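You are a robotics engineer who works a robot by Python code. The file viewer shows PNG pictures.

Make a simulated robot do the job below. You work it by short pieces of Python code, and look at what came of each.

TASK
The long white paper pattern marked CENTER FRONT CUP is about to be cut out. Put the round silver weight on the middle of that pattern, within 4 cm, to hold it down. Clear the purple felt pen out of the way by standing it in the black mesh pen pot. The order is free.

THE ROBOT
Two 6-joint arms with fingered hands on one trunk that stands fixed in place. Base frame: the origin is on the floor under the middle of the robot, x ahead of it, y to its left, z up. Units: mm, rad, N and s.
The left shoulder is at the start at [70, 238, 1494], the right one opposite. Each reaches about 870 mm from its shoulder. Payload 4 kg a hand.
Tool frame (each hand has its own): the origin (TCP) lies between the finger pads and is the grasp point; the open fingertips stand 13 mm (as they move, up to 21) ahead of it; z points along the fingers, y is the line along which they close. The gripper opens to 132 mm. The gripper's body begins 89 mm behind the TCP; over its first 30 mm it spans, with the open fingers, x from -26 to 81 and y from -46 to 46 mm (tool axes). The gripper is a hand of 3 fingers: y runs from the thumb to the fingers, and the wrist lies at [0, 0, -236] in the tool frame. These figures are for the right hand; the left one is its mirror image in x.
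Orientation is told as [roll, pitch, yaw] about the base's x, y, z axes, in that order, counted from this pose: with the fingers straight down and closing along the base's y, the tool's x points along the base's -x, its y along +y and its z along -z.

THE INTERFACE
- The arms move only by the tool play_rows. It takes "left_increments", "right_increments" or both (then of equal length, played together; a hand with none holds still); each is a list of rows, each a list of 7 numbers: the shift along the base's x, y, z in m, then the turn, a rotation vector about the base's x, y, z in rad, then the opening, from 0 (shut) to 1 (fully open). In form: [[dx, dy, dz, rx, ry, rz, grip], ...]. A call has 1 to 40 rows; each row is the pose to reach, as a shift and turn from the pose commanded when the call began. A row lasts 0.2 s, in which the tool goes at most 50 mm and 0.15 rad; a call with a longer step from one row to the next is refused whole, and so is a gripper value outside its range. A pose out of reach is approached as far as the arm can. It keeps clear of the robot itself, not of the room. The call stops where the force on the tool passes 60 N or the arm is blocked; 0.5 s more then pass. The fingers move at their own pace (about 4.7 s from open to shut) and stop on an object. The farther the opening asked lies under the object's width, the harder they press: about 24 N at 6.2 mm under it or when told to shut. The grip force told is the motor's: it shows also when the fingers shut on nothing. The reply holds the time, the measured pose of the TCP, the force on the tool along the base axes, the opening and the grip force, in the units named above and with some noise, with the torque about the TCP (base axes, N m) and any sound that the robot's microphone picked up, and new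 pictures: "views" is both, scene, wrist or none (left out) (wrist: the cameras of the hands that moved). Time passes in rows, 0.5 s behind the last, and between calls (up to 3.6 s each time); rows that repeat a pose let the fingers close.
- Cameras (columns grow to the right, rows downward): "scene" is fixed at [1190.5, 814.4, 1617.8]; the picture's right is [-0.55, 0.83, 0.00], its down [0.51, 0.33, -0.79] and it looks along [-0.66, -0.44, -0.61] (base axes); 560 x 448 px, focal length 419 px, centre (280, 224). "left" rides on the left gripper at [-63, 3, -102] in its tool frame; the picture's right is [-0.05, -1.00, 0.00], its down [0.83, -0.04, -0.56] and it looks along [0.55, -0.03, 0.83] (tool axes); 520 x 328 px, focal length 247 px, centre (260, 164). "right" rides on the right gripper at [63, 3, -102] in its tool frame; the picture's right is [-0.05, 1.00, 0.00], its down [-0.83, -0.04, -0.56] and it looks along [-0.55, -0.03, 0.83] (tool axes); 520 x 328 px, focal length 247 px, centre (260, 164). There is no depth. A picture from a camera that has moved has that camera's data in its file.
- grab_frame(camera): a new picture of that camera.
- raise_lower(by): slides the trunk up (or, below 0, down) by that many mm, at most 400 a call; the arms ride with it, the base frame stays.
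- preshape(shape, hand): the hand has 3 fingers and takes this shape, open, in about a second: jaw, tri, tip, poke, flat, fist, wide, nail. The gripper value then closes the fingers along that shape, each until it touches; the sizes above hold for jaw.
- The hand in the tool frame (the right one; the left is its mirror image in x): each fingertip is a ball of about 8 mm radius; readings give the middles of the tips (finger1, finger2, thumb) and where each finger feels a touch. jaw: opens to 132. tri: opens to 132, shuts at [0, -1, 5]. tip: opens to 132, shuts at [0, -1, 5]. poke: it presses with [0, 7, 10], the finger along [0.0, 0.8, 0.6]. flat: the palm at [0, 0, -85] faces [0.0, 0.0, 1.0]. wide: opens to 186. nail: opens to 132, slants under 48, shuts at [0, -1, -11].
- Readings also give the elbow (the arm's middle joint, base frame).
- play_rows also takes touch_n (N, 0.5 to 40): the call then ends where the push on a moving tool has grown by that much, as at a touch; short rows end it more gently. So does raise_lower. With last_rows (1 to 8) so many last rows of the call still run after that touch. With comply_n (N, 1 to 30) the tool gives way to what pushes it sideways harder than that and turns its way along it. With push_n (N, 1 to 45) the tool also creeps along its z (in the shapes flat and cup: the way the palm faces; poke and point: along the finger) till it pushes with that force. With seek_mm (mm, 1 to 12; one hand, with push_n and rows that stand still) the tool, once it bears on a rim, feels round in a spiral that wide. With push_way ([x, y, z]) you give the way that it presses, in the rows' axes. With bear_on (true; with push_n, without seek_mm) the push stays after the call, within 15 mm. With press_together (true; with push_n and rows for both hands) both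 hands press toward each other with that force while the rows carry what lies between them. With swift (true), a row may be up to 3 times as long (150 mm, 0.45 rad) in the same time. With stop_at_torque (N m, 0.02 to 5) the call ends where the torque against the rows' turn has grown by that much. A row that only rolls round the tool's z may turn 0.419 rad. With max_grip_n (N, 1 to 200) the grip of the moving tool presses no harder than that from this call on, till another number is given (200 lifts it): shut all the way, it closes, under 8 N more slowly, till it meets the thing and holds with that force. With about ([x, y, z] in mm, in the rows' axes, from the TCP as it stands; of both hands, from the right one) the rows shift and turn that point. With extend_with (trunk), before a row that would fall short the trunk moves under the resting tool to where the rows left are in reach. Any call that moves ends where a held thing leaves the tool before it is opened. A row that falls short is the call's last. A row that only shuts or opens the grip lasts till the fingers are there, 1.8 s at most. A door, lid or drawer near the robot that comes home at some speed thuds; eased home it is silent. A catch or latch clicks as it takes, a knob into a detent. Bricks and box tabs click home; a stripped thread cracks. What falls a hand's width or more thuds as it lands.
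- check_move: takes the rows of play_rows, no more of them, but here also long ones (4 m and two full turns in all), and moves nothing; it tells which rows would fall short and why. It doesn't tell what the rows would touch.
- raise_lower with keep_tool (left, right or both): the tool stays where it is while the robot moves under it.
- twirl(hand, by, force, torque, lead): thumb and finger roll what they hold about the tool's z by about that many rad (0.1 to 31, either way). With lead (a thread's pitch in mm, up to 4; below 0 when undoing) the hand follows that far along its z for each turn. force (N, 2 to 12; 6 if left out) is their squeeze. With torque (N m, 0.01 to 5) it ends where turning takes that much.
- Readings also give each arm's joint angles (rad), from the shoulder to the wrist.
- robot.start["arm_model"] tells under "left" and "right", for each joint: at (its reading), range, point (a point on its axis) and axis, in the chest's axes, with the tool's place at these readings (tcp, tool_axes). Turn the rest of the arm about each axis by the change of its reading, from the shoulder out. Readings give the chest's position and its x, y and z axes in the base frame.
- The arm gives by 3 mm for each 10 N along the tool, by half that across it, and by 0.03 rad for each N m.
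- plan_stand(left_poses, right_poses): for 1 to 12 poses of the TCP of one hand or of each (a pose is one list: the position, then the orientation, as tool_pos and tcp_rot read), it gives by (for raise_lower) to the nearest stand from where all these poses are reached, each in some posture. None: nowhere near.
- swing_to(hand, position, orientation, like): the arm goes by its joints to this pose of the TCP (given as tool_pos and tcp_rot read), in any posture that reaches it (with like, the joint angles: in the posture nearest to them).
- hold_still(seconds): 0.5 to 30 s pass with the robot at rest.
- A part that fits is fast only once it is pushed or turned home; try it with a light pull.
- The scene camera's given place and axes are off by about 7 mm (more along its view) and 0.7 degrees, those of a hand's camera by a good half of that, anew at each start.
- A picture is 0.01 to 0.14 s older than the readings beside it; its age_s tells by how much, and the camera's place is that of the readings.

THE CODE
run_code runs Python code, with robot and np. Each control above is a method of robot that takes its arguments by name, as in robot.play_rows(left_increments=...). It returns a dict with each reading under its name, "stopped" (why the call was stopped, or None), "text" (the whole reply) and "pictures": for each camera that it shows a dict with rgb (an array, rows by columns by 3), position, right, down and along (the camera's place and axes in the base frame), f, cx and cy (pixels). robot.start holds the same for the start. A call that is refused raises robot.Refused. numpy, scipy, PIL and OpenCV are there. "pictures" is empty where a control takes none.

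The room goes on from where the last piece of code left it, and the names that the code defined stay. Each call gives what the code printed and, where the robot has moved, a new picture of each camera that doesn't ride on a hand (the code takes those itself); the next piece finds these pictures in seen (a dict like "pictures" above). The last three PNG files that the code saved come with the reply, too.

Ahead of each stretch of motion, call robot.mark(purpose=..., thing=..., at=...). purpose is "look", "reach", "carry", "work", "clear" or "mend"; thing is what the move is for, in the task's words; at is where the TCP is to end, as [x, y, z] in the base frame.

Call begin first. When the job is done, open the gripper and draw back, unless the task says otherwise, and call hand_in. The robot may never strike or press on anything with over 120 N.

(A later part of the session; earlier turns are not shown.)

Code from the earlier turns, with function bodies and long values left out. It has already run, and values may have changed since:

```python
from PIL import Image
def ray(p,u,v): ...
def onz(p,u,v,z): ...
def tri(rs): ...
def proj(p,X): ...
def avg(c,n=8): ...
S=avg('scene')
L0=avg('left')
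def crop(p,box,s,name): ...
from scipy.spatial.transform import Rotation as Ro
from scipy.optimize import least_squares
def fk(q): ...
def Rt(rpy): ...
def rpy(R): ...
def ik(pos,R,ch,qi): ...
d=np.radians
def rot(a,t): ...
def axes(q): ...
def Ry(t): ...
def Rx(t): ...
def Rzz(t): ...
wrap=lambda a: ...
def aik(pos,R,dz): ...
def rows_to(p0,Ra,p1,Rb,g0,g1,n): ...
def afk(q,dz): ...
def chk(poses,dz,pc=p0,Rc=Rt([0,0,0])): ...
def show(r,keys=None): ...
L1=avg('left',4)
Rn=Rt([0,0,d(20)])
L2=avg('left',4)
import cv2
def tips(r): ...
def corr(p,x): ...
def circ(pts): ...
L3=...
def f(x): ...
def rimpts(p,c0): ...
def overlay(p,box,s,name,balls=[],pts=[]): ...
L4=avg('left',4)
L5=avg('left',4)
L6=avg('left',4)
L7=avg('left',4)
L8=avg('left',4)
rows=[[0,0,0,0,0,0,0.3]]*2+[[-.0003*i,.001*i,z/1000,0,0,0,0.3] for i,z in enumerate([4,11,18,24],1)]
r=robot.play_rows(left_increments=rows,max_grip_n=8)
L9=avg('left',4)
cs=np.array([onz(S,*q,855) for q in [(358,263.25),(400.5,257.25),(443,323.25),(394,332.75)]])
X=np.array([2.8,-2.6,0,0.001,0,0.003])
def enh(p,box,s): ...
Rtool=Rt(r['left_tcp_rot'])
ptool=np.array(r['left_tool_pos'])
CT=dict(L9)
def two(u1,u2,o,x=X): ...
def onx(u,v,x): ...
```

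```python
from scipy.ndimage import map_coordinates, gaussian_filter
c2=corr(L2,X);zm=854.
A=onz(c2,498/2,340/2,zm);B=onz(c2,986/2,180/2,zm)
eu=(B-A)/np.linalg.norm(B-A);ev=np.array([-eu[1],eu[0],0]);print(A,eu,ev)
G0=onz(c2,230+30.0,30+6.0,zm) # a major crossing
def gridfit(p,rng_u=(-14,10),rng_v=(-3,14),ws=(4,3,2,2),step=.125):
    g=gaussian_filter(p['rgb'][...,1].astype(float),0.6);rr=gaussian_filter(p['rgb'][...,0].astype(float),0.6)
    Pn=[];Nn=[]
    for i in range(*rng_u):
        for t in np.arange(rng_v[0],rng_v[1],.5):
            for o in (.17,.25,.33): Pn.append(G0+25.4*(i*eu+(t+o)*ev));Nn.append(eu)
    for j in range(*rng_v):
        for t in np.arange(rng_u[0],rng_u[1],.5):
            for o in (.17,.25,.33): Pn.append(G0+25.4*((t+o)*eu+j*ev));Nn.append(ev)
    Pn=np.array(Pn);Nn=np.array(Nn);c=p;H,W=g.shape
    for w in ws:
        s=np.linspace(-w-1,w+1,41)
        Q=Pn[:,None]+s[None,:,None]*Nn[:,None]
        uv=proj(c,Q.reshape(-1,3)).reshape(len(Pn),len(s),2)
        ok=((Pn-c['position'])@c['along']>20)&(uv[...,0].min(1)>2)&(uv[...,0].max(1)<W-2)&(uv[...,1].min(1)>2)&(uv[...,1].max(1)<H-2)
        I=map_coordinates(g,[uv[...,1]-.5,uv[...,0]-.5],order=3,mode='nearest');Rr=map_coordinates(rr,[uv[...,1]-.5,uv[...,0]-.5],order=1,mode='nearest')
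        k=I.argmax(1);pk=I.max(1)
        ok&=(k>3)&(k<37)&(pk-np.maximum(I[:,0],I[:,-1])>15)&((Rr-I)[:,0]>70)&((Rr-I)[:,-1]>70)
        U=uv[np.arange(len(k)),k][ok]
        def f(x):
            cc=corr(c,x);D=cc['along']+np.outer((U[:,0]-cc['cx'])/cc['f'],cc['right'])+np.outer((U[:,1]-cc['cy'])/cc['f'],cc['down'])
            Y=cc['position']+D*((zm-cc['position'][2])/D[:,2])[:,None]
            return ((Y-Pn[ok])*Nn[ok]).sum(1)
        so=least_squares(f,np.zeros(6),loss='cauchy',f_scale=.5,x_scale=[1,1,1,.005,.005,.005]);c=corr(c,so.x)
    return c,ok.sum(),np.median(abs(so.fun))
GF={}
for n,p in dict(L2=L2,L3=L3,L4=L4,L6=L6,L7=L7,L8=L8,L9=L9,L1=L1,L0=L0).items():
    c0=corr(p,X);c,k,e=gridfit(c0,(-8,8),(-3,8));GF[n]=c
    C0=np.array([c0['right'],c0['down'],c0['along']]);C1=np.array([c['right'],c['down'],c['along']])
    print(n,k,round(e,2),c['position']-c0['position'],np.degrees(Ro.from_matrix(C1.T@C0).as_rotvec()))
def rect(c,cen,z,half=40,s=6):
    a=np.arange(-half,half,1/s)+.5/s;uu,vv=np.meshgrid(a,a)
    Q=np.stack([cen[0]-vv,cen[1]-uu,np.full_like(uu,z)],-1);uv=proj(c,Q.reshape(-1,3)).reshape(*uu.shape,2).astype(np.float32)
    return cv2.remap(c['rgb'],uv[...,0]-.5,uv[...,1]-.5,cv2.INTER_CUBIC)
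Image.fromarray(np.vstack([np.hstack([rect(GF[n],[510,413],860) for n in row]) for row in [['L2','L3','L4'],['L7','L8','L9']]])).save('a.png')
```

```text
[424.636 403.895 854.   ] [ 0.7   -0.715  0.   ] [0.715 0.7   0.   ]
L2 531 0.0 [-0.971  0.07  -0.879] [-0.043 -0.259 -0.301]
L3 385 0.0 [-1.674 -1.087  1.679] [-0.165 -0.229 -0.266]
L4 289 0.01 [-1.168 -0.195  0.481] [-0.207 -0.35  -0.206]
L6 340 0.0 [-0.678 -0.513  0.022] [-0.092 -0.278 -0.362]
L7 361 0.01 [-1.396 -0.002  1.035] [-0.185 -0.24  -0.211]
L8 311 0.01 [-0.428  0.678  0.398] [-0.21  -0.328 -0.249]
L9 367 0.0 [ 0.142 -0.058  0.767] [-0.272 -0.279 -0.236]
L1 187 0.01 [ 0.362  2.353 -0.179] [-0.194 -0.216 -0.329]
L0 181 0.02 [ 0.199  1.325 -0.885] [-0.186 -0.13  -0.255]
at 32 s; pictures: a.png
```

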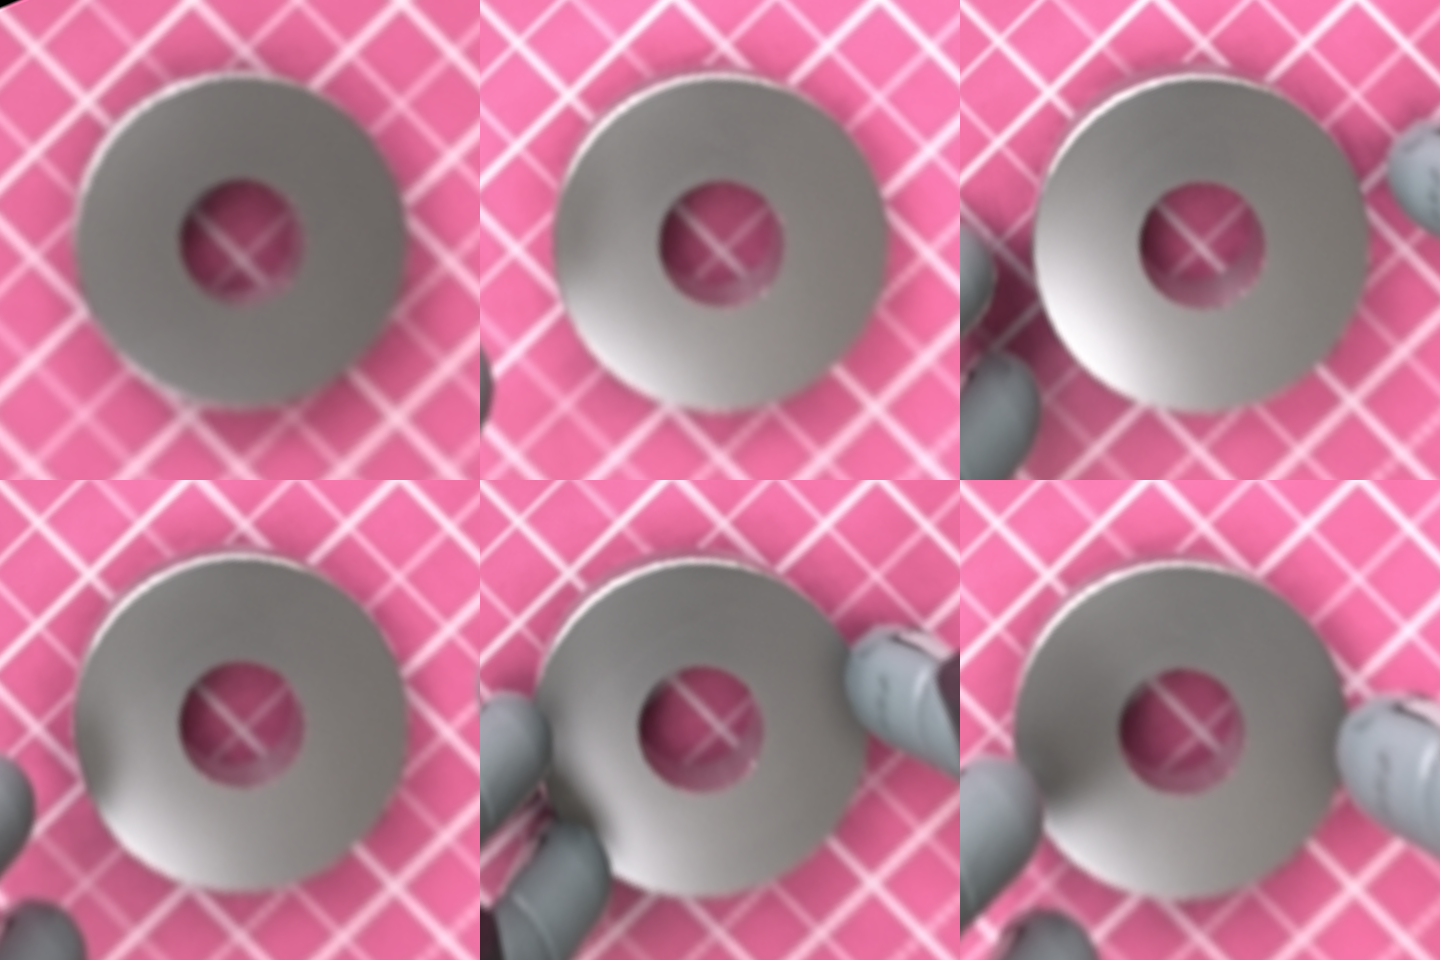

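```python
robot.mark(purpose='mend',thing='round silver weight',at=[509,416,854])
r=robot.preshape(shape='nail',hand='left')
pc=np.array([506.4,417.1,887.1]);print(r['left_tool_pos'])
tgt=np.array([508.9,416,878.]);Rc=Rn
rows=rows_to(pc,Rn,tgt,Rn,0.395,0.395,11)
for i,q in enumerate(rows): q[2]=-0.009*max(0,(i-4)/6)
r=robot.play_rows(left_increments=rows,max_grip_n=12);show(r)
L10=avg('left',4);T10=tips(r)
c,k,e=gridfit(corr(L10,X),(-8,8),(-3,8));print(c['position']-corr(L10,X)['position'],c['position']-GF['L8']['position'])
overlay(c,(100,70,400,230),4,'a.png',list(T10)+list(T10-[0,0,24]))
```

```text
[506.1, 416.8, 887.2]
stopped: None
time_s: 37.2
left_tool_pos: [507.6, 416.6, 878.0]
left_tcp_rot: [-0.001, -0.001, 0.35]
left_wrist_force: [0.5, -0.4, -0.5]
left_ft_torque: [0.0, -0.01, -0.02]
left_width: 51.7
left_gripper_force: 0.1
left_shape: nail
left_fingertips: [[-13.0, 33.9, -8.3], [12.5, 33.4, -7.6], [-0.5, -34.7, -9.1]]
left_joint angles: [-0.644, 2.546, 0.0, 1.677, -0.648, 0.836, -1.14]
left_elbow: [250.5, 415.1, 1310.1]
left joints allow a turn about the tool's z of: [1.745, -4.014]
trunk travel left (down, up): [-561.0, 379.0]
chest position: [3.1, 0.3, 1114.4]
chest axes: [[1.0, 0.0, -0.0033], [0.0, 1.0, -0.0007], [0.0033, 0.0007, 1.0]]
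[ 0.165 -0.311  1.147] [ 0.39   1.807 11.45 ]
at 37 s; pictures: scene, a.png
```

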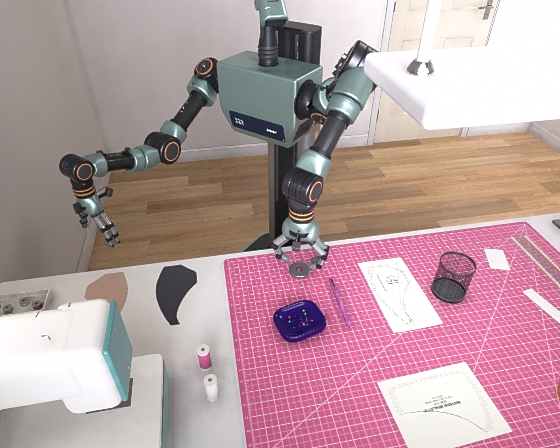

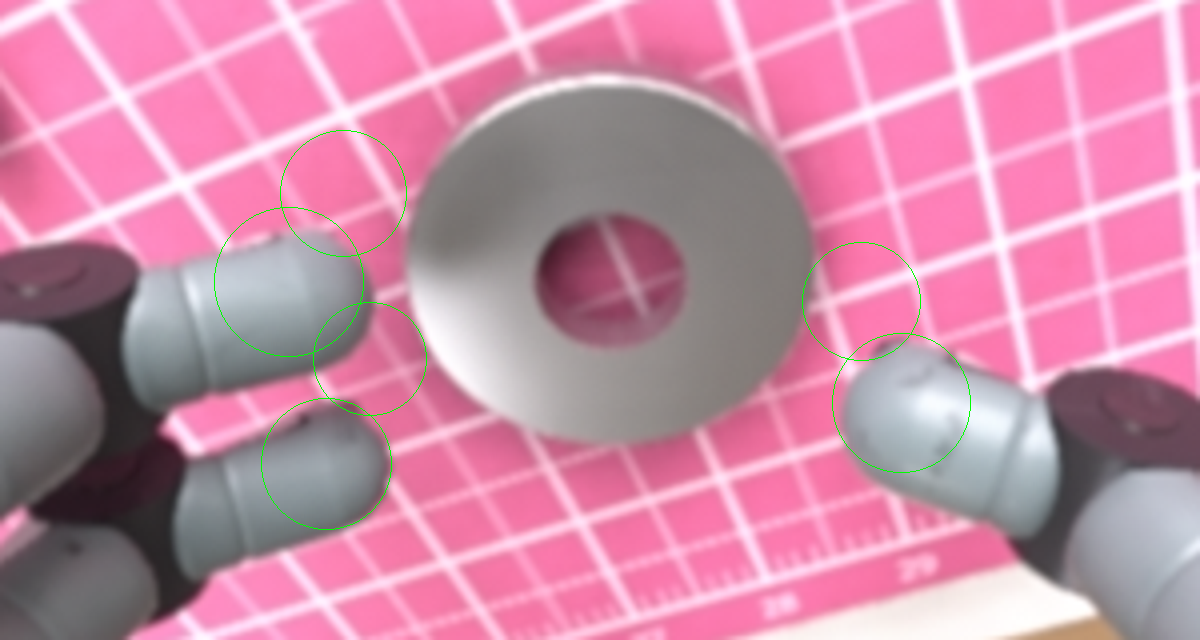

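```python
robot.mark(purpose='reach',thing='round silver weight',at=[509,416,854])
rows=[[0,0,-z/1000,0,0,0,0.395] for z in [5,10,15,19,21,22.5,24,25.5,27,28]]
r=robot.play_rows(left_increments=rows,touch_n=4);show(r)
L11=avg('left',4);T11=tips(r)
c,k,e=gridfit(corr(L11,X),(-8,8),(-3,8));print(c['position']-corr(L11,X)['position'],c['position']-GF['L8']['position'])
overlay(c,(120,80,380,230),5,'a.png')
```

```text
stopped: stopped in row 10 (left hand): the force on the tool changed by as much as was asked; the commanded pose now lies on the row's line, as far along as the tool got
time_s: 39.9
left_tool_pos: [509.9, 415.5, 853.1]
left_tcp_rot: [-0.001, -0.001, 0.35]
left_wrist_force: [-0.6, -0.6, 1.1]
left_ft_torque: [0.0, -0.05, 0.02]
left_width: 51.8
left_gripper_force: 0.1
left_shape: nail
left_fingertips: [[-13.0, 33.9, -8.3], [12.5, 33.4, -7.6], [-0.5, -34.7, -9.1]]
left_touch: [-, -, [-1.6, -29.7, -2.1]]
left_joint angles: [-0.705, 2.55, 0.0, 1.67, -0.646, 0.78, -1.141]
left_elbow: [263.2, 416.2, 1300.5]
left joints allow a turn about the tool's z of: [1.745, -4.014]
trunk travel left (down, up): [-561.0, 379.0]
chest position: [3.1, 0.2, 1114.4]
chest axes: [[1.0, 0.0, -0.0033], [0.0, 1.0, -0.0005], [0.0033, 0.0005, 1.0]]
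stopped in row 10 (left hand): the force on the tool changed by as much as was asked; the commanded pose now lies on the row's line, as far along as the tool got
[ 0.201 -0.235 -0.129] [  1.429   1.981 -13.719]
at 40 s; pictures: scene, a.png
```

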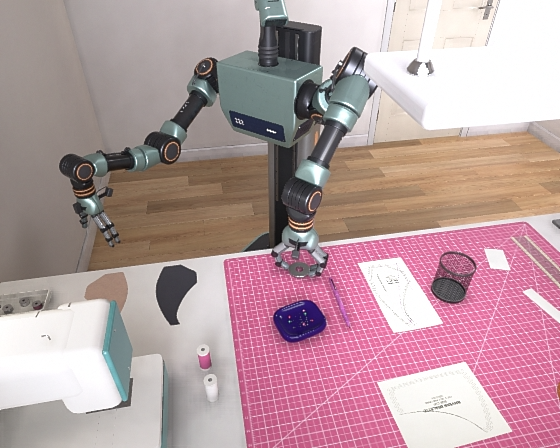

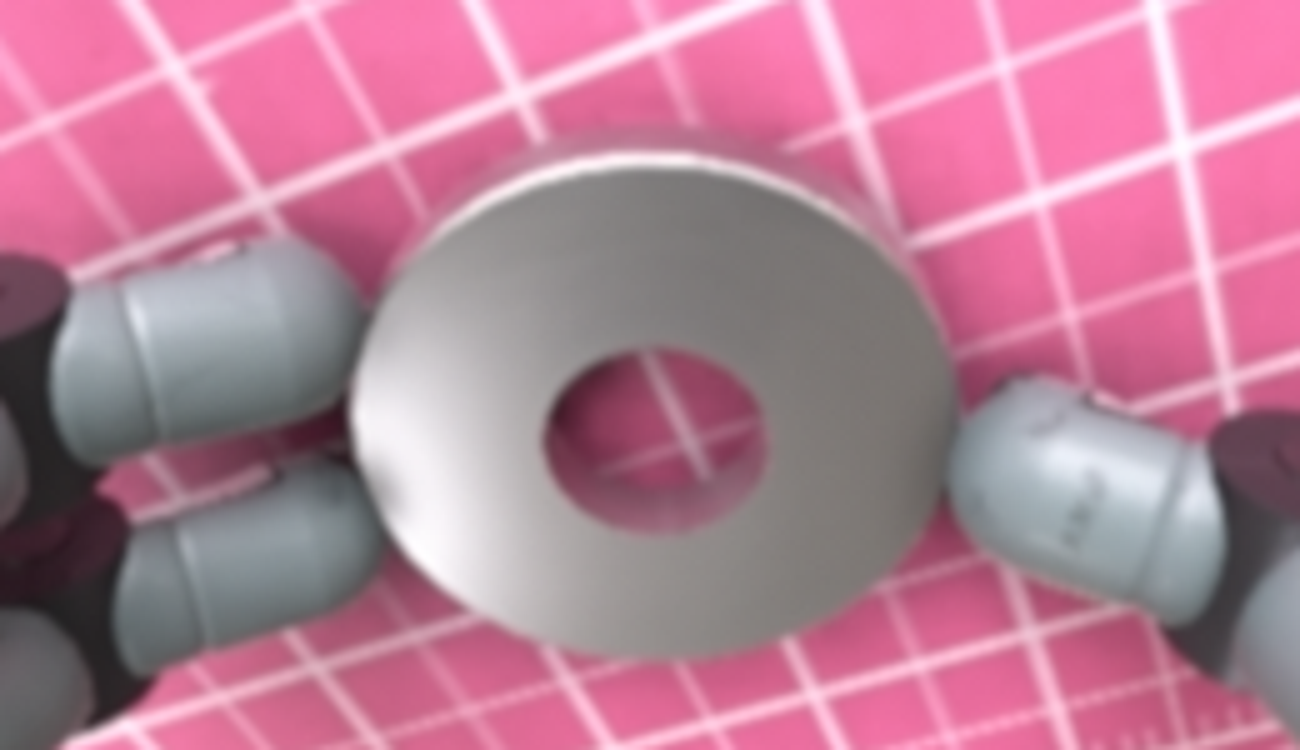

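```python
rows=[[0,0,-.0015,0,0,0,0.395]]*2+[[0,0,-.0015,0,0,0,0.24]]*4
r=robot.play_rows(left_increments=rows,push_n=6,max_grip_n=10);show(r)
L12=avg('left',4);T12=tips(r)
c,k,e=gridfit(corr(L12,X),(-8,8),(-3,8));print(c['position']-corr(L12,X)['position'],c['position']-GF['L8']['position'])
overlay(c,(120,80,380,230),5,'a.png')
```

```text
stopped: None
time_s: 42.3
left_tool_pos: [509.1, 415.5, 850.2]
left_tcp_rot: [-0.001, -0.002, 0.35]
left_wrist_force: [-1.1, 0.9, 5.9]
left_mean force: [-0.17, -0.18, 4.37]
left_ft_torque: [0.04, -0.02, 0.03]
left_width: 44.3
left_gripper_force: 10.1
left_shape: nail
left_fingertips: [[-12.0, 30.7, -11.4], [12.5, 31.1, -10.4], [0.0, -31.5, -12.5]]
left_touch: [[-9.5, 26.0, -9.0], [10.9, 25.9, -8.4], [-2.5, -26.0, -8.6]]
left_joint angles: [-0.717, 2.553, 0.0, 1.669, -0.644, 0.771, -1.143]
left_elbow: [265.0, 416.5, 1297.5]
left joints allow a turn about the tool's z of: [1.745, -4.014]
trunk travel left (down, up): [-561.0, 379.0]
chest position: [2.2, 0.9, 1115.6]
chest axes: [[1.0, 0.0, -0.0024], [0.0, 1.0, -0.0002], [0.0024, 0.0002, 1.0]]
[-0.07   0.69  -1.024] [  0.561   1.711 -17.015]
at 42 s; pictures: scene, a.png
```

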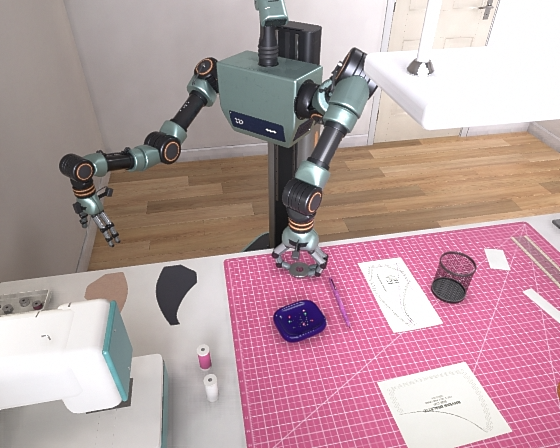

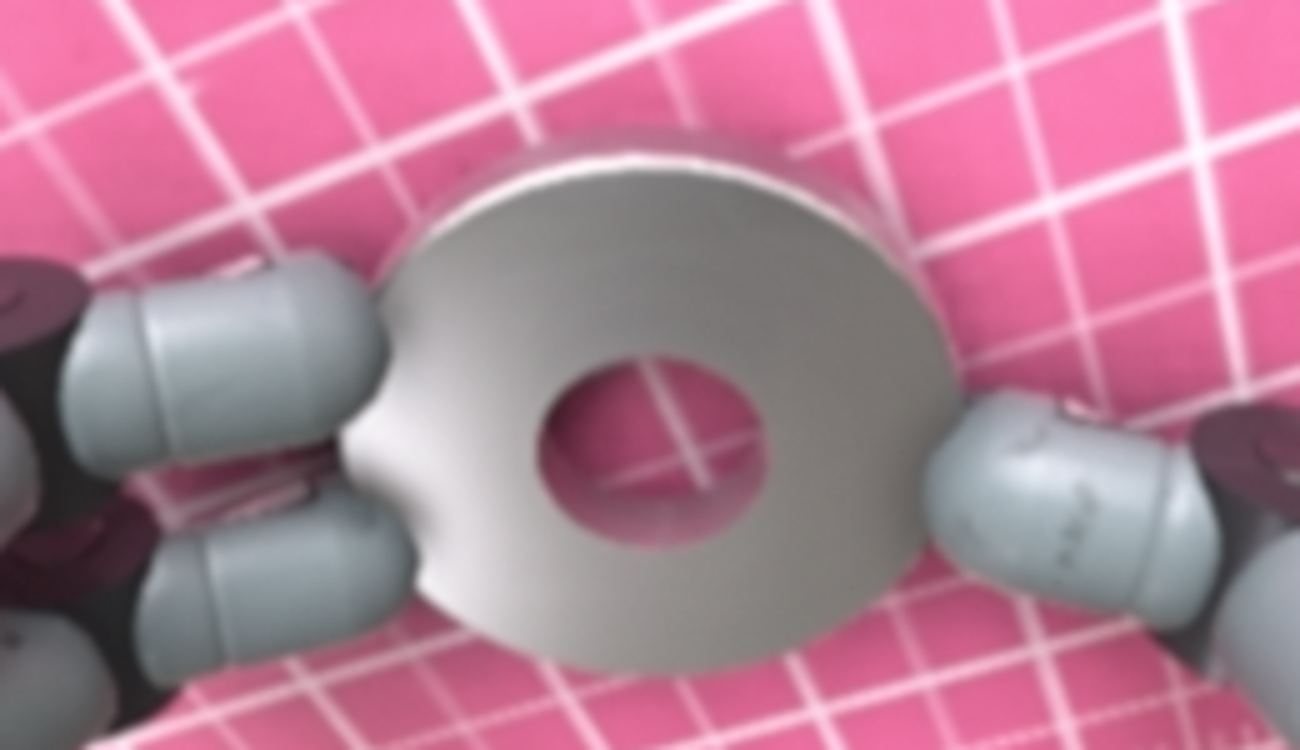

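```python
robot.mark(purpose='carry',thing='round silver weight',at=[433,656,851])
rows=[[0,0,z/1000,0,0,0,0.24] for z in [3,8,15,23,28]]
r=robot.play_rows(left_increments=rows);show(r)
L13=avg('left',4);crop(L13,(120,80,380,230),5,'a.png')
crop(avg('scene',4),(260,220,350,300),10,'b.png')
```

```text
stopped: stopped in row 5 (left hand): the held thing left the tool; the commanded pose is now the measured one
time_s: 43.7
left_tool_pos: [509.7, 414.3, 874.5]
left_tcp_rot: [-0.001, -0.001, 0.35]
left_wrist_force: [0.2, -0.1, -0.5]
left_ft_torque: [0.01, 0.02, -0.02]
left_width: 35.6
left_gripper_force: 3.7
left_shape: nail
left_fingertips: [[-12.2, 25.1, -12.1], [12.2, 25.0, -12.6], [-0.3, -26.3, -13.0]]
left_joint angles: [-0.656, 2.552, 0.0, 1.672, -0.639, 0.829, -1.145]
left_elbow: [255.9, 414.0, 1307.4]
left joints allow a turn about the tool's z of: [1.745, -4.014]
trunk travel left (down, up): [-561.0, 379.0]
chest position: [3.9, 0.0, 1114.9]
chest axes: [[1.0, 0.0, -0.0032], [0.0, 1.0, -0.0008], [0.0032, 0.0008, 1.0]]
stopped in row 5 (left hand): the held thing left the tool; the commanded pose is now the measured one
at 44 s; pictures: scene, a.png, b.png
```

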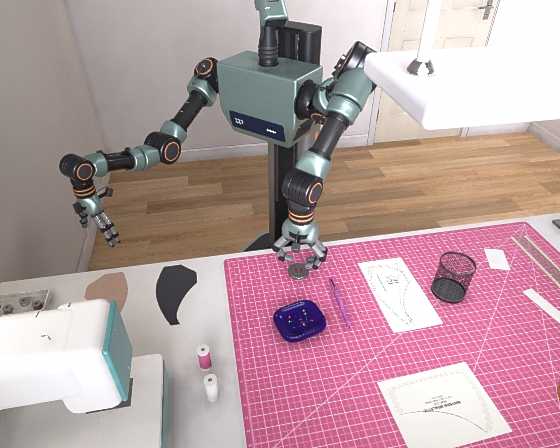

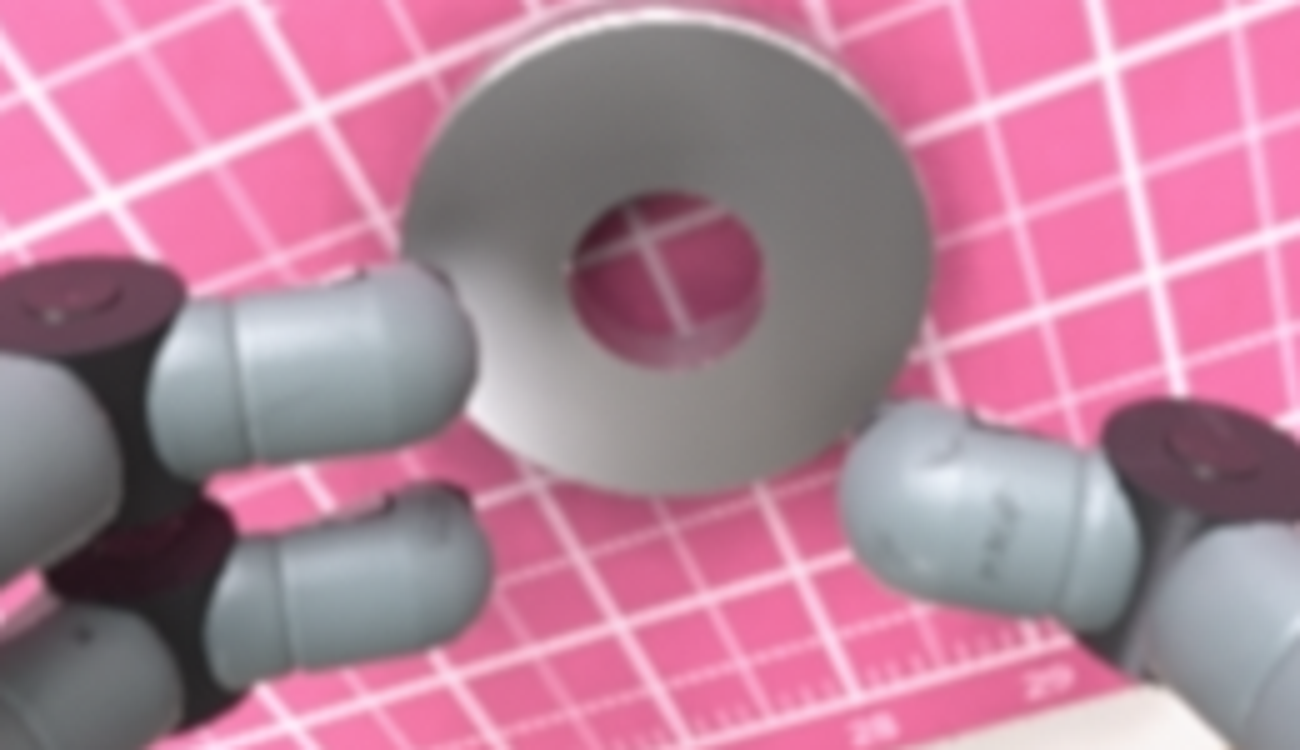

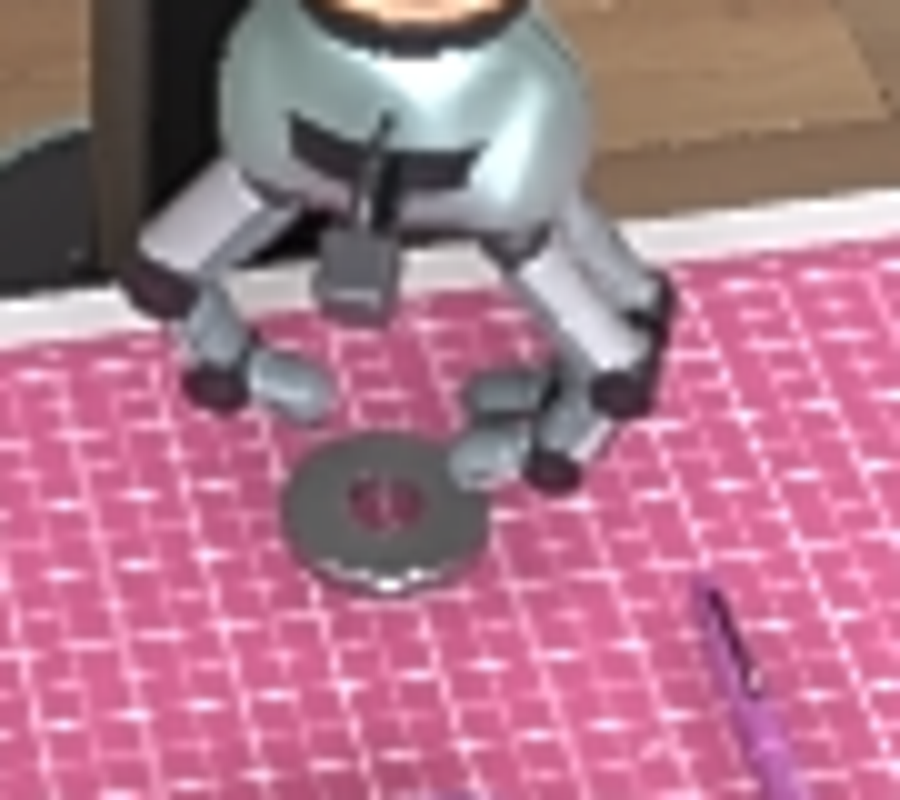

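```python
ims=[enh(p,(b,120,b+60,220),8) for p,b in [(L11,160),(L12,166),(L13,181)]]
W=Image.new('RGB',(1440,800))
for i,m in enumerate(ims): W.paste(m,(480*i,0))
W.save('a.png')
ims=[enh(p,(b,145,b+60,215),8) for p,b in [(L11,295),(L12,290),(L13,273)]]
W=Image.new('RGB',(1440,560))
for i,m in enumerate(ims): W.paste(m,(480*i,0))
W.save('b.png')
for n,p in dict(L10=L10,L11=L11,L12=L12,L13=L13,L5=L5).items():
    GF[n]=gridfit(corr(p,X),(-8,8),(-3,8))[0];print(n,GF[n]['position']-corr(p,X)['position'])
Image.fromarray(np.vstack([np.hstack([rect(GF[n],[510,415],z) for n in ['L9','L12','L13']]) for z in [861.5,854]])).save('c.png')
```

```text
L10 [ 0.165 -0.311  1.147]
L11 [ 0.201 -0.235 -0.129]
L12 [-0.07   0.69  -1.024]
L13 [-0.667  1.117  0.121]
L5 [-1.191  0.575  1.592]
at 44 s; pictures: a.png, b.png, c.png
```

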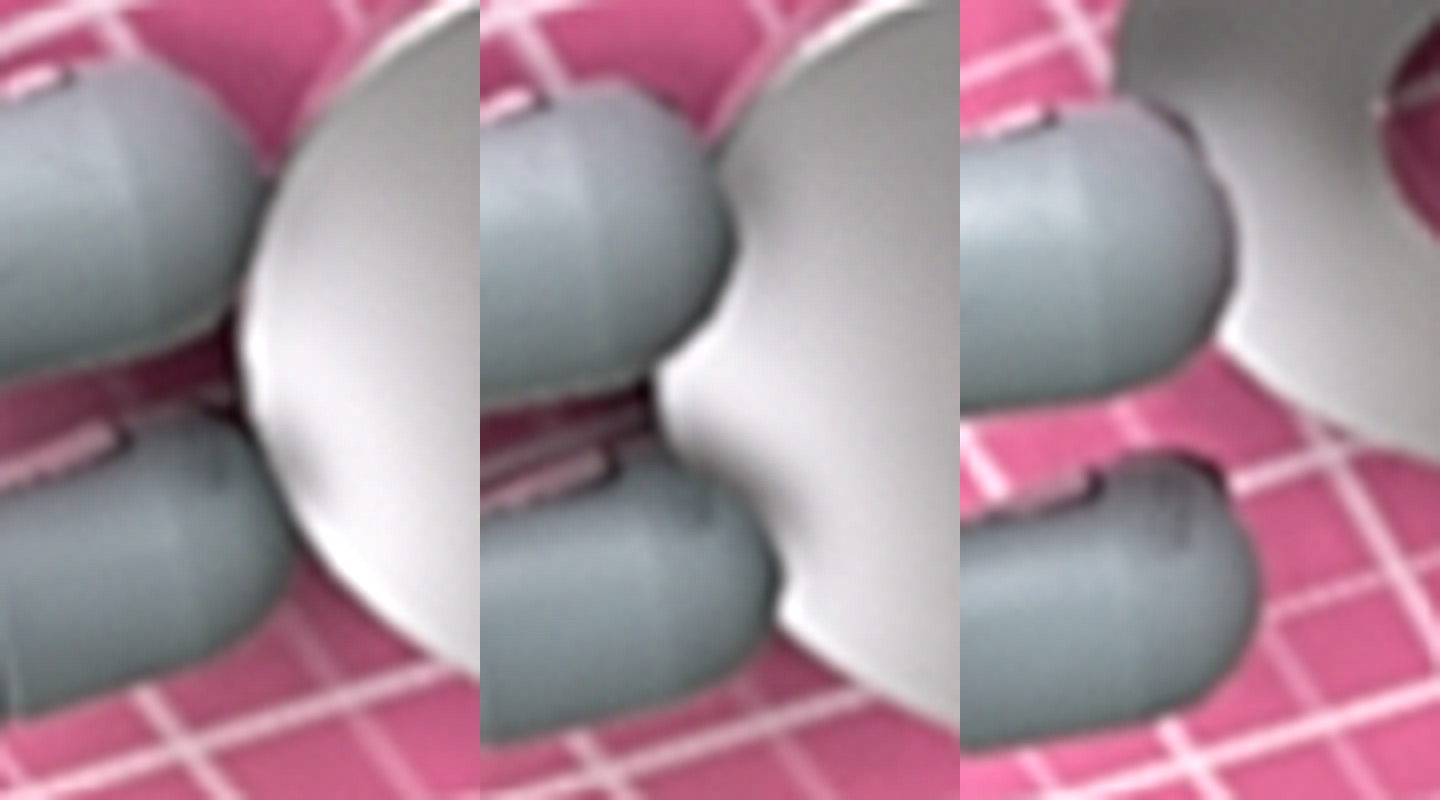

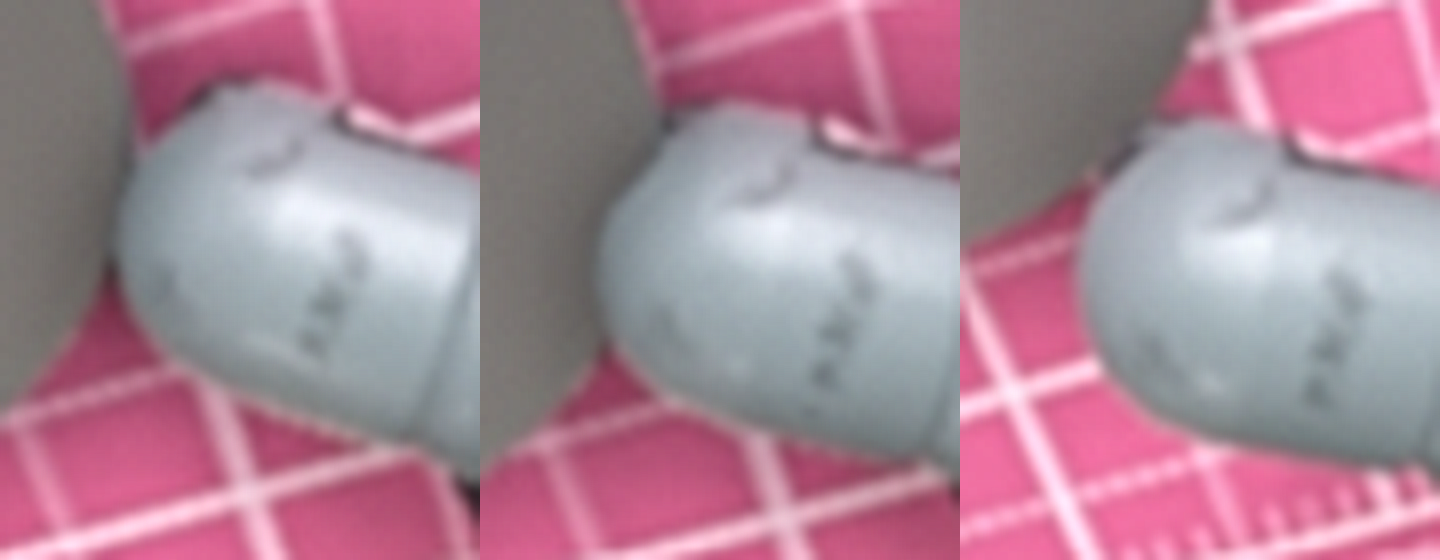

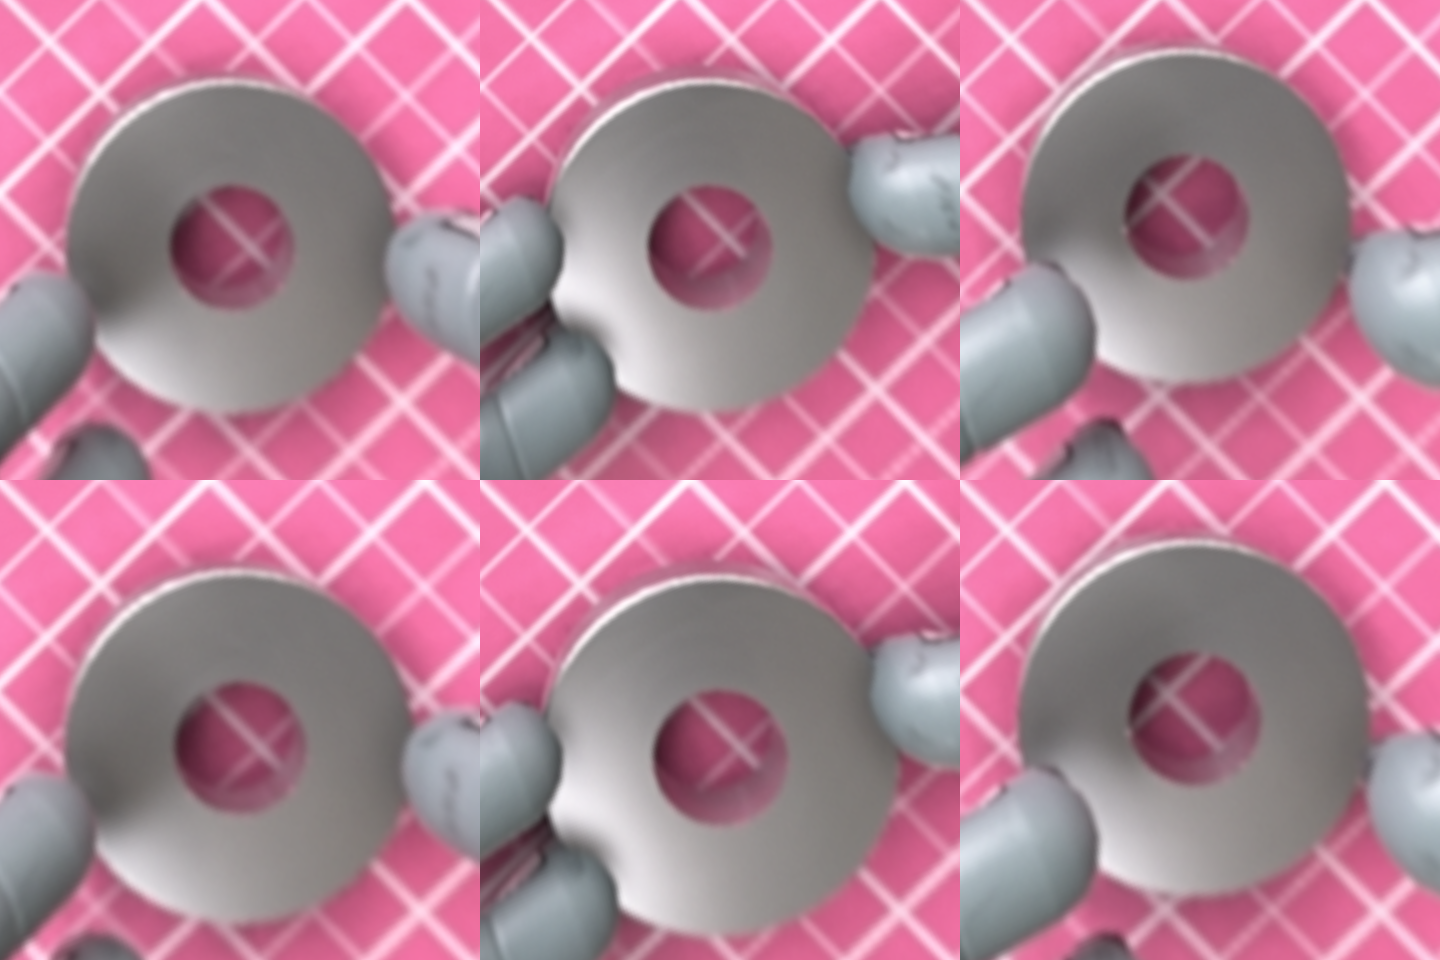

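```python
print(aik([509,416.2,850],Rn,-380)[(1,0)][0])
for p,o in [([514,416.7,848],[0,0,20]),([514,416.7,848],[0,-1.2,20]),([514,416.7,848],[0,-1.2,5]),([514,416.7,848],[0,-1.5,-5]),([514,416.7,848],[0,-1.5,-20])]:
    print(p,o,aik(p,Rt(d(o)),-380)[(1,0)][0])
c=GF['L9'];print(onz(c,203/2,205/2,859),onz(c,60/2,10/2,860))
```

```text
[-0.729  2.561  0.     1.651 -0.624  0.775 -1.158]
[514, 416.7, 848] [0, 0, 20] [-0.748  2.574  0.     1.628 -0.599  0.775 -1.178]
[514, 416.7, 848] [0, -1.2, 20] [-0.735  2.565  0.     1.651 -0.633  0.75  -1.15 ]
[514, 416.7, 848] [0, -1.2, 5] [-0.735  2.561  0.     1.65  -0.628  0.75  -1.418]
[514, 416.7, 848] [0, -1.5, -5] [-0.731  2.555  0.     1.654 -0.631  0.745 -1.593]
[514, 416.7, 848] [0, -1.5, -20] [-0.732  2.552  0.     1.65  -0.622  0.749 -1.865]
[490.87  500.554 859.   ] [526.081 531.483 860.   ]
at 44 s; pictures: none, as the robot has not moved
```

```python
robot.mark(purpose='mend',thing='round silver weight',at=[514,417,849])
Rg=Rt(d([0,-1.2,12]));rv=Ro.from_matrix(Rg@Rn.T).as_rotvec()
rows=[]
for s,z in zip([.15,.45,.8,1,1,1,1,1,1],[1,3,6,10,14,18,20.5,22.5,24]):
    rows.append([.0047*s,.0017*s,-z/1000,*(rv*s),0.40])
r=robot.play_rows(left_increments=rows,touch_n=5,max_grip_n=200);show(r)
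def look(n=4):
    p=avg('left',n);c0=corr(p,X);c,k,e=gridfit(c0,(-14,8),(-3,14));print('grid',k,c['position']-c0['position']);return c
c=look();L14=c;crop(c,(120,80,380,230),4,'a.png');print(c['position'])
if r['left_tool_pos'][2]<855:
    r=robot.play_rows(left_increments=[[0,0,-.002,0,0,0,0.4]]+[[0,0,-.004,0,0,0,0.4]]*4,push_n=20);show(r)
    c=look();L15=c;crop(c,(120,80,380,230),4,'b.png');print(c['position'])
```

```text
stopped: stopped in row 9 (left hand): the force on the tool changed by as much as was asked; the commanded pose now lies on the row's line, as far along as the tool got
time_s: 46.1
left_tool_pos: [515.2, 417.5, 855.3]
left_tcp_rot: [-0.001, -0.021, 0.212]
left_wrist_force: [-0.5, 0.8, 1.4]
left_ft_torque: [0.04, 0.03, -0.01]
left_width: 52.6
left_gripper_force: 0.1
left_shape: nail
left_fingertips: [[-12.2, 35.3, -6.5], [11.7, 35.0, -8.1], [-0.7, -36.1, -9.3]]
left_touch: [-, [14.5, 30.9, 0.0], -]
left_joint angles: [-0.707, 2.555, 0.0, 1.669, -0.651, 0.759, -1.274]
left_elbow: [266.4, 416.9, 1298.0]
left joints allow a turn about the tool's z of: [1.745, -4.189]
trunk travel left (down, up): [-561.0, 379.0]
chest position: [3.7, -0.1, 1114.8]
chest axes: [[1.0, 0.0, -0.0031], [0.0, 1.0, -0.0006], [0.0031, 0.0006, 1.0]]
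stopped in row 9 (left hand): the force on the tool changed by as much as was asked; the commanded pose now lies on the row's line, as far along as the tool got
grid 310 [-0.031  0.431 -0.043]
[575.623 429.705 957.567]
at 46 s; pictures: scene, a.png
```

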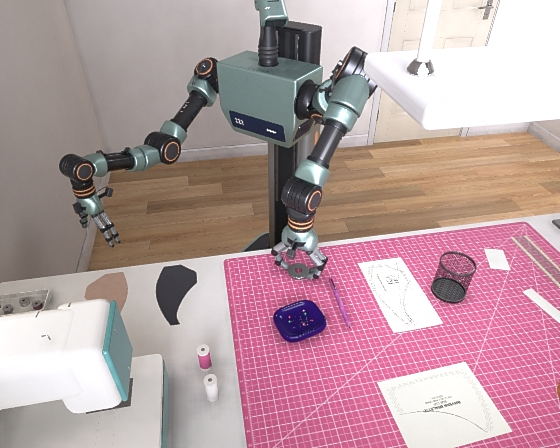

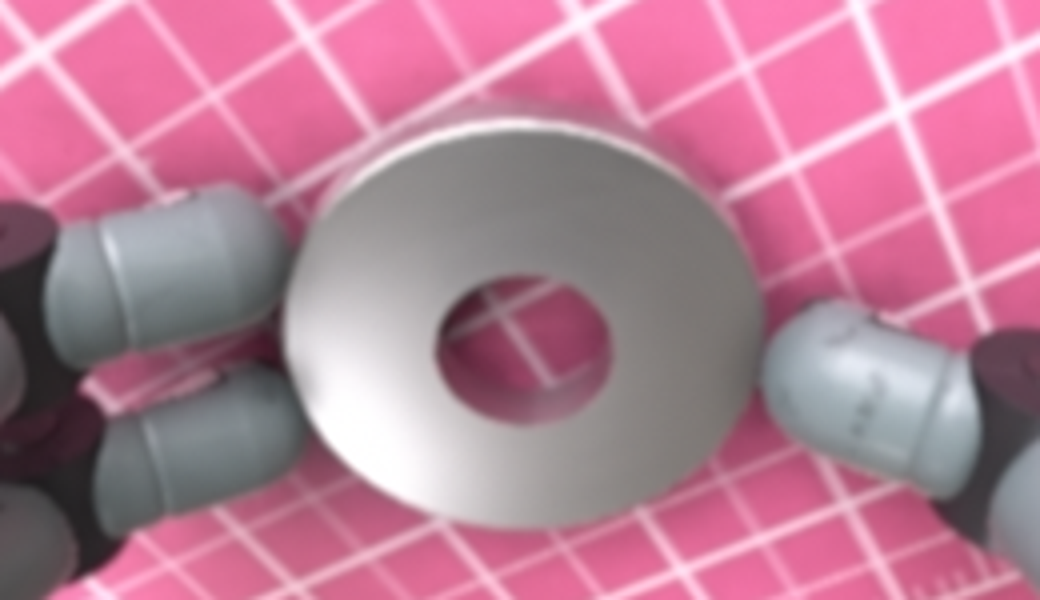

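```python
r=robot.play_rows(left_increments=[[0,0,-.002,0,0,0,0.4]]+[[0,0,-.004,0,0,0,0.4]]*4,push_n=20);show(r)
c=look();L15=c;crop(c,(120,80,380,230),4,'b.png');print(c['position'])
```

```text
stopped: None
time_s: 47.6
left_tool_pos: [515.6, 416.4, 853.4]
left_tcp_rot: [0.004, -0.026, 0.211]
left_wrist_force: [-2.0, 0.6, 20.9]
left_mean force: [-1.64, 0.36, 20.78]
left_ft_torque: [0.08, 0.18, -0.03]
left_width: 52.0
left_gripper_force: 0.1
left_shape: nail
left_fingertips: [[-12.2, 35.1, -8.7], [11.7, 35.0, -8.1], [-0.7, -35.0, -8.9]]
left_touch: [[-6.4, 31.5, 0.2], [15.8, 31.1, 0.6], [5.9, -31.0, 0.7]]
left_joint angles: [-0.719, 2.559, 0.0, 1.658, -0.646, 0.756, -1.279]
left_elbow: [270.6, 415.9, 1297.3]
left joints allow a turn about the tool's z of: [1.745, -4.189]
trunk travel left (down, up): [-561.0, 379.0]
chest position: [0.9, -1.4, 1115.0]
chest axes: [[1.0, 0.0, -0.0007], [0.0, 1.0, 0.0012], [0.0007, -0.0012, 1.0]]
grid 310 [-0.801 -0.409  0.588]
[575.154 429.168 957.195]
at 48 s; pictures: scene, b.png
```

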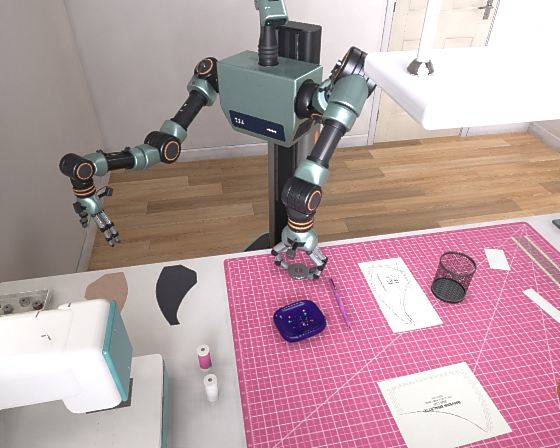

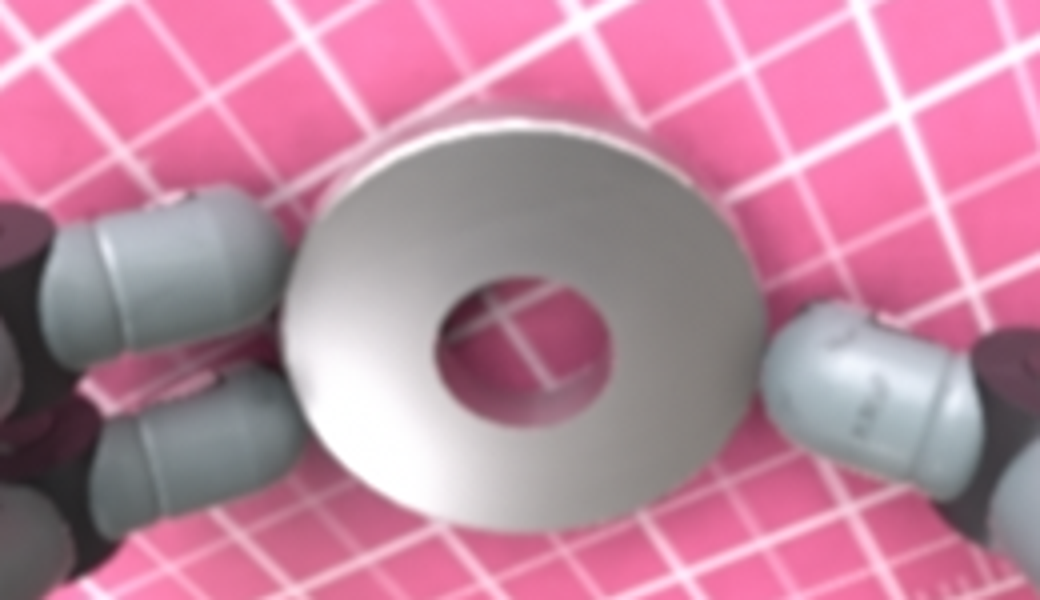

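```python
r=robot.play_rows(left_increments=[[0,0,-.001,0,0,0,0.24]]*4,push_n=14);show(r)
c=look();L16=c;crop(c,(120,80,380,230),4,'b.png');print(c['position'])
Image.fromarray(np.hstack([rect(q,[514,417],861) for q in [L15,L16]])).save('c.png')
```

```text
stopped: None
time_s: 48.9
left_tool_pos: [515.6, 417.2, 851.5]
left_tcp_rot: [0.008, -0.029, 0.21]
left_wrist_force: [-1.9, 1.9, 12.5]
left_mean force: [-1.34, 2.61, 12.0]
left_ft_torque: [0.2, 0.1, -0.02]
left_width: 44.1
left_gripper_force: 24.2
left_shape: nail
left_fingertips: [[-12.5, 30.7, -10.1], [11.9, 31.8, -11.3], [-0.1, -31.4, -10.5]]
left_touch: [[-10.1, 27.3, -6.9], [12.0, 26.4, -7.0], [-1.4, -24.7, -8.8]]
left_joint angles: [-0.719, 2.557, 0.0, 1.665, -0.658, 0.749, -1.271]
left_elbow: [269.1, 414.1, 1295.4]
left joints allow a turn about the tool's z of: [1.571, -4.189]
trunk travel left (down, up): [-561.0, 379.0]
chest position: [2.8, -1.0, 1115.0]
chest axes: [[1.0, 0.0001, -0.0017], [-0.0001, 1.0, -0.0001], [0.0017, 0.0001, 1.0]]
grid 305 [-0.423 -0.338 -1.04 ]
[574.928 429.836 954.462]
at 49 s; pictures: scene, b.png, c.png
```

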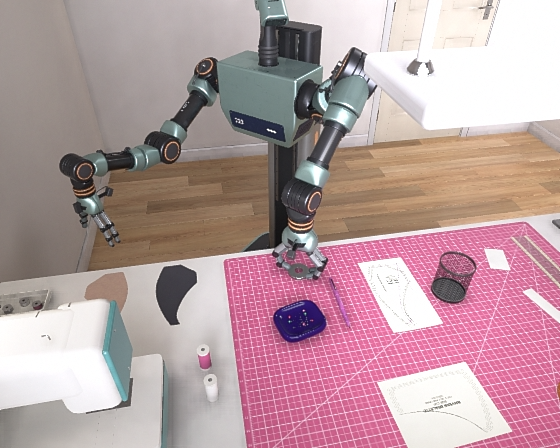

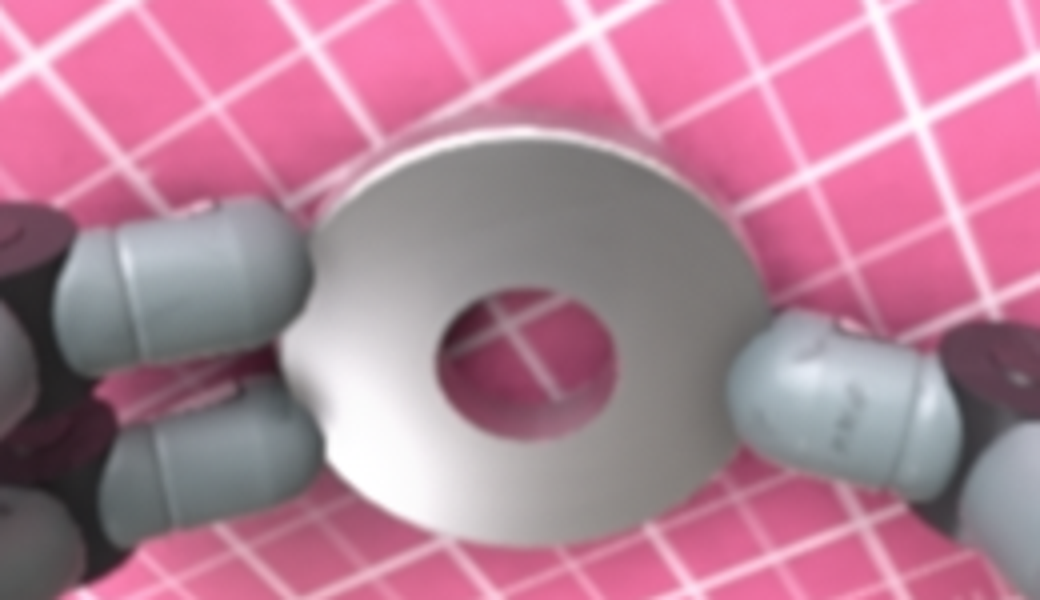

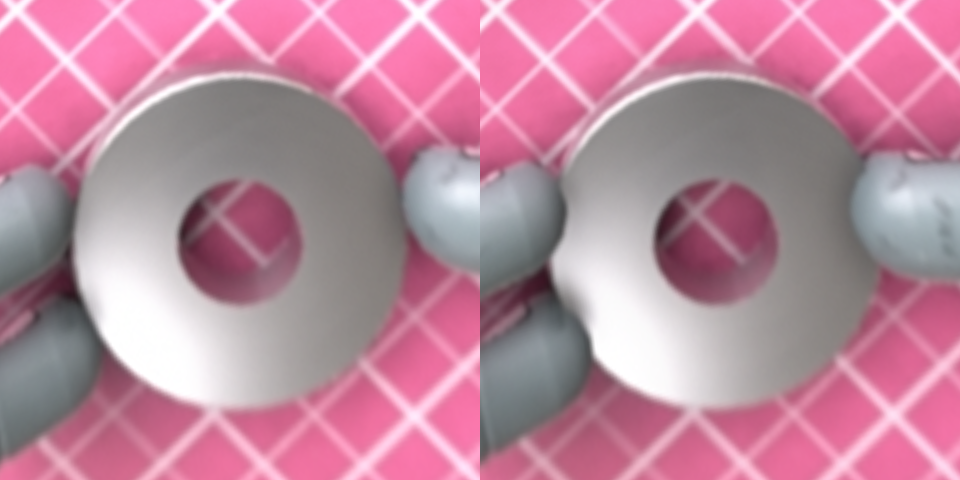

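```python
robot.mark(purpose='carry',thing='round silver weight',at=[433,656,851])
rows=[[0,0,z/1000,0,0,0,0.24] for z in [2,4,6,8]]
r=robot.play_rows(left_increments=rows);show(r)
c=look();L17=c;crop(c,(120,80,380,230),4,'b.png');print(c['position'])
crop(avg('scene',4),(260,220,350,300),8,'c.png')
```

```text
stopped: None
time_s: 49.9
left_tool_pos: [514.7, 416.6, 851.4]
left_tcp_rot: [0.0, -0.022, 0.213]
left_wrist_force: [0.1, 0.5, -1.8]
left_ft_torque: [0.0, -0.04, -0.04]
left_width: 45.2
left_gripper_force: 23.5
left_shape: nail
left_fingertips: [[-12.5, 30.7, -10.1], [11.3, 30.8, -9.9], [-0.1, -31.4, -10.5]]
left_touch: [[-10.4, 25.6, -9.4], [8.4, 26.5, -9.7], [-0.8, -25.5, -7.7]]
left_joint angles: [-0.707, 2.552, 0.0, 1.672, -0.654, 0.756, -1.271]
left_elbow: [264.6, 412.6, 1299.0]
left joints allow a turn about the tool's z of: [1.571, -4.189]
trunk travel left (down, up): [-561.0, 379.0]
chest position: [3.7, 1.6, 1115.1]
chest axes: [[1.0, -0.0003, -0.0035], [0.0003, 1.0, -0.0008], [0.0035, 0.0008, 1.0]]
grid 304 [-0.659  0.628 -0.652]
[575.191 429.595 955.36 ]
at 50 s; pictures: scene, b.png, c.png
```

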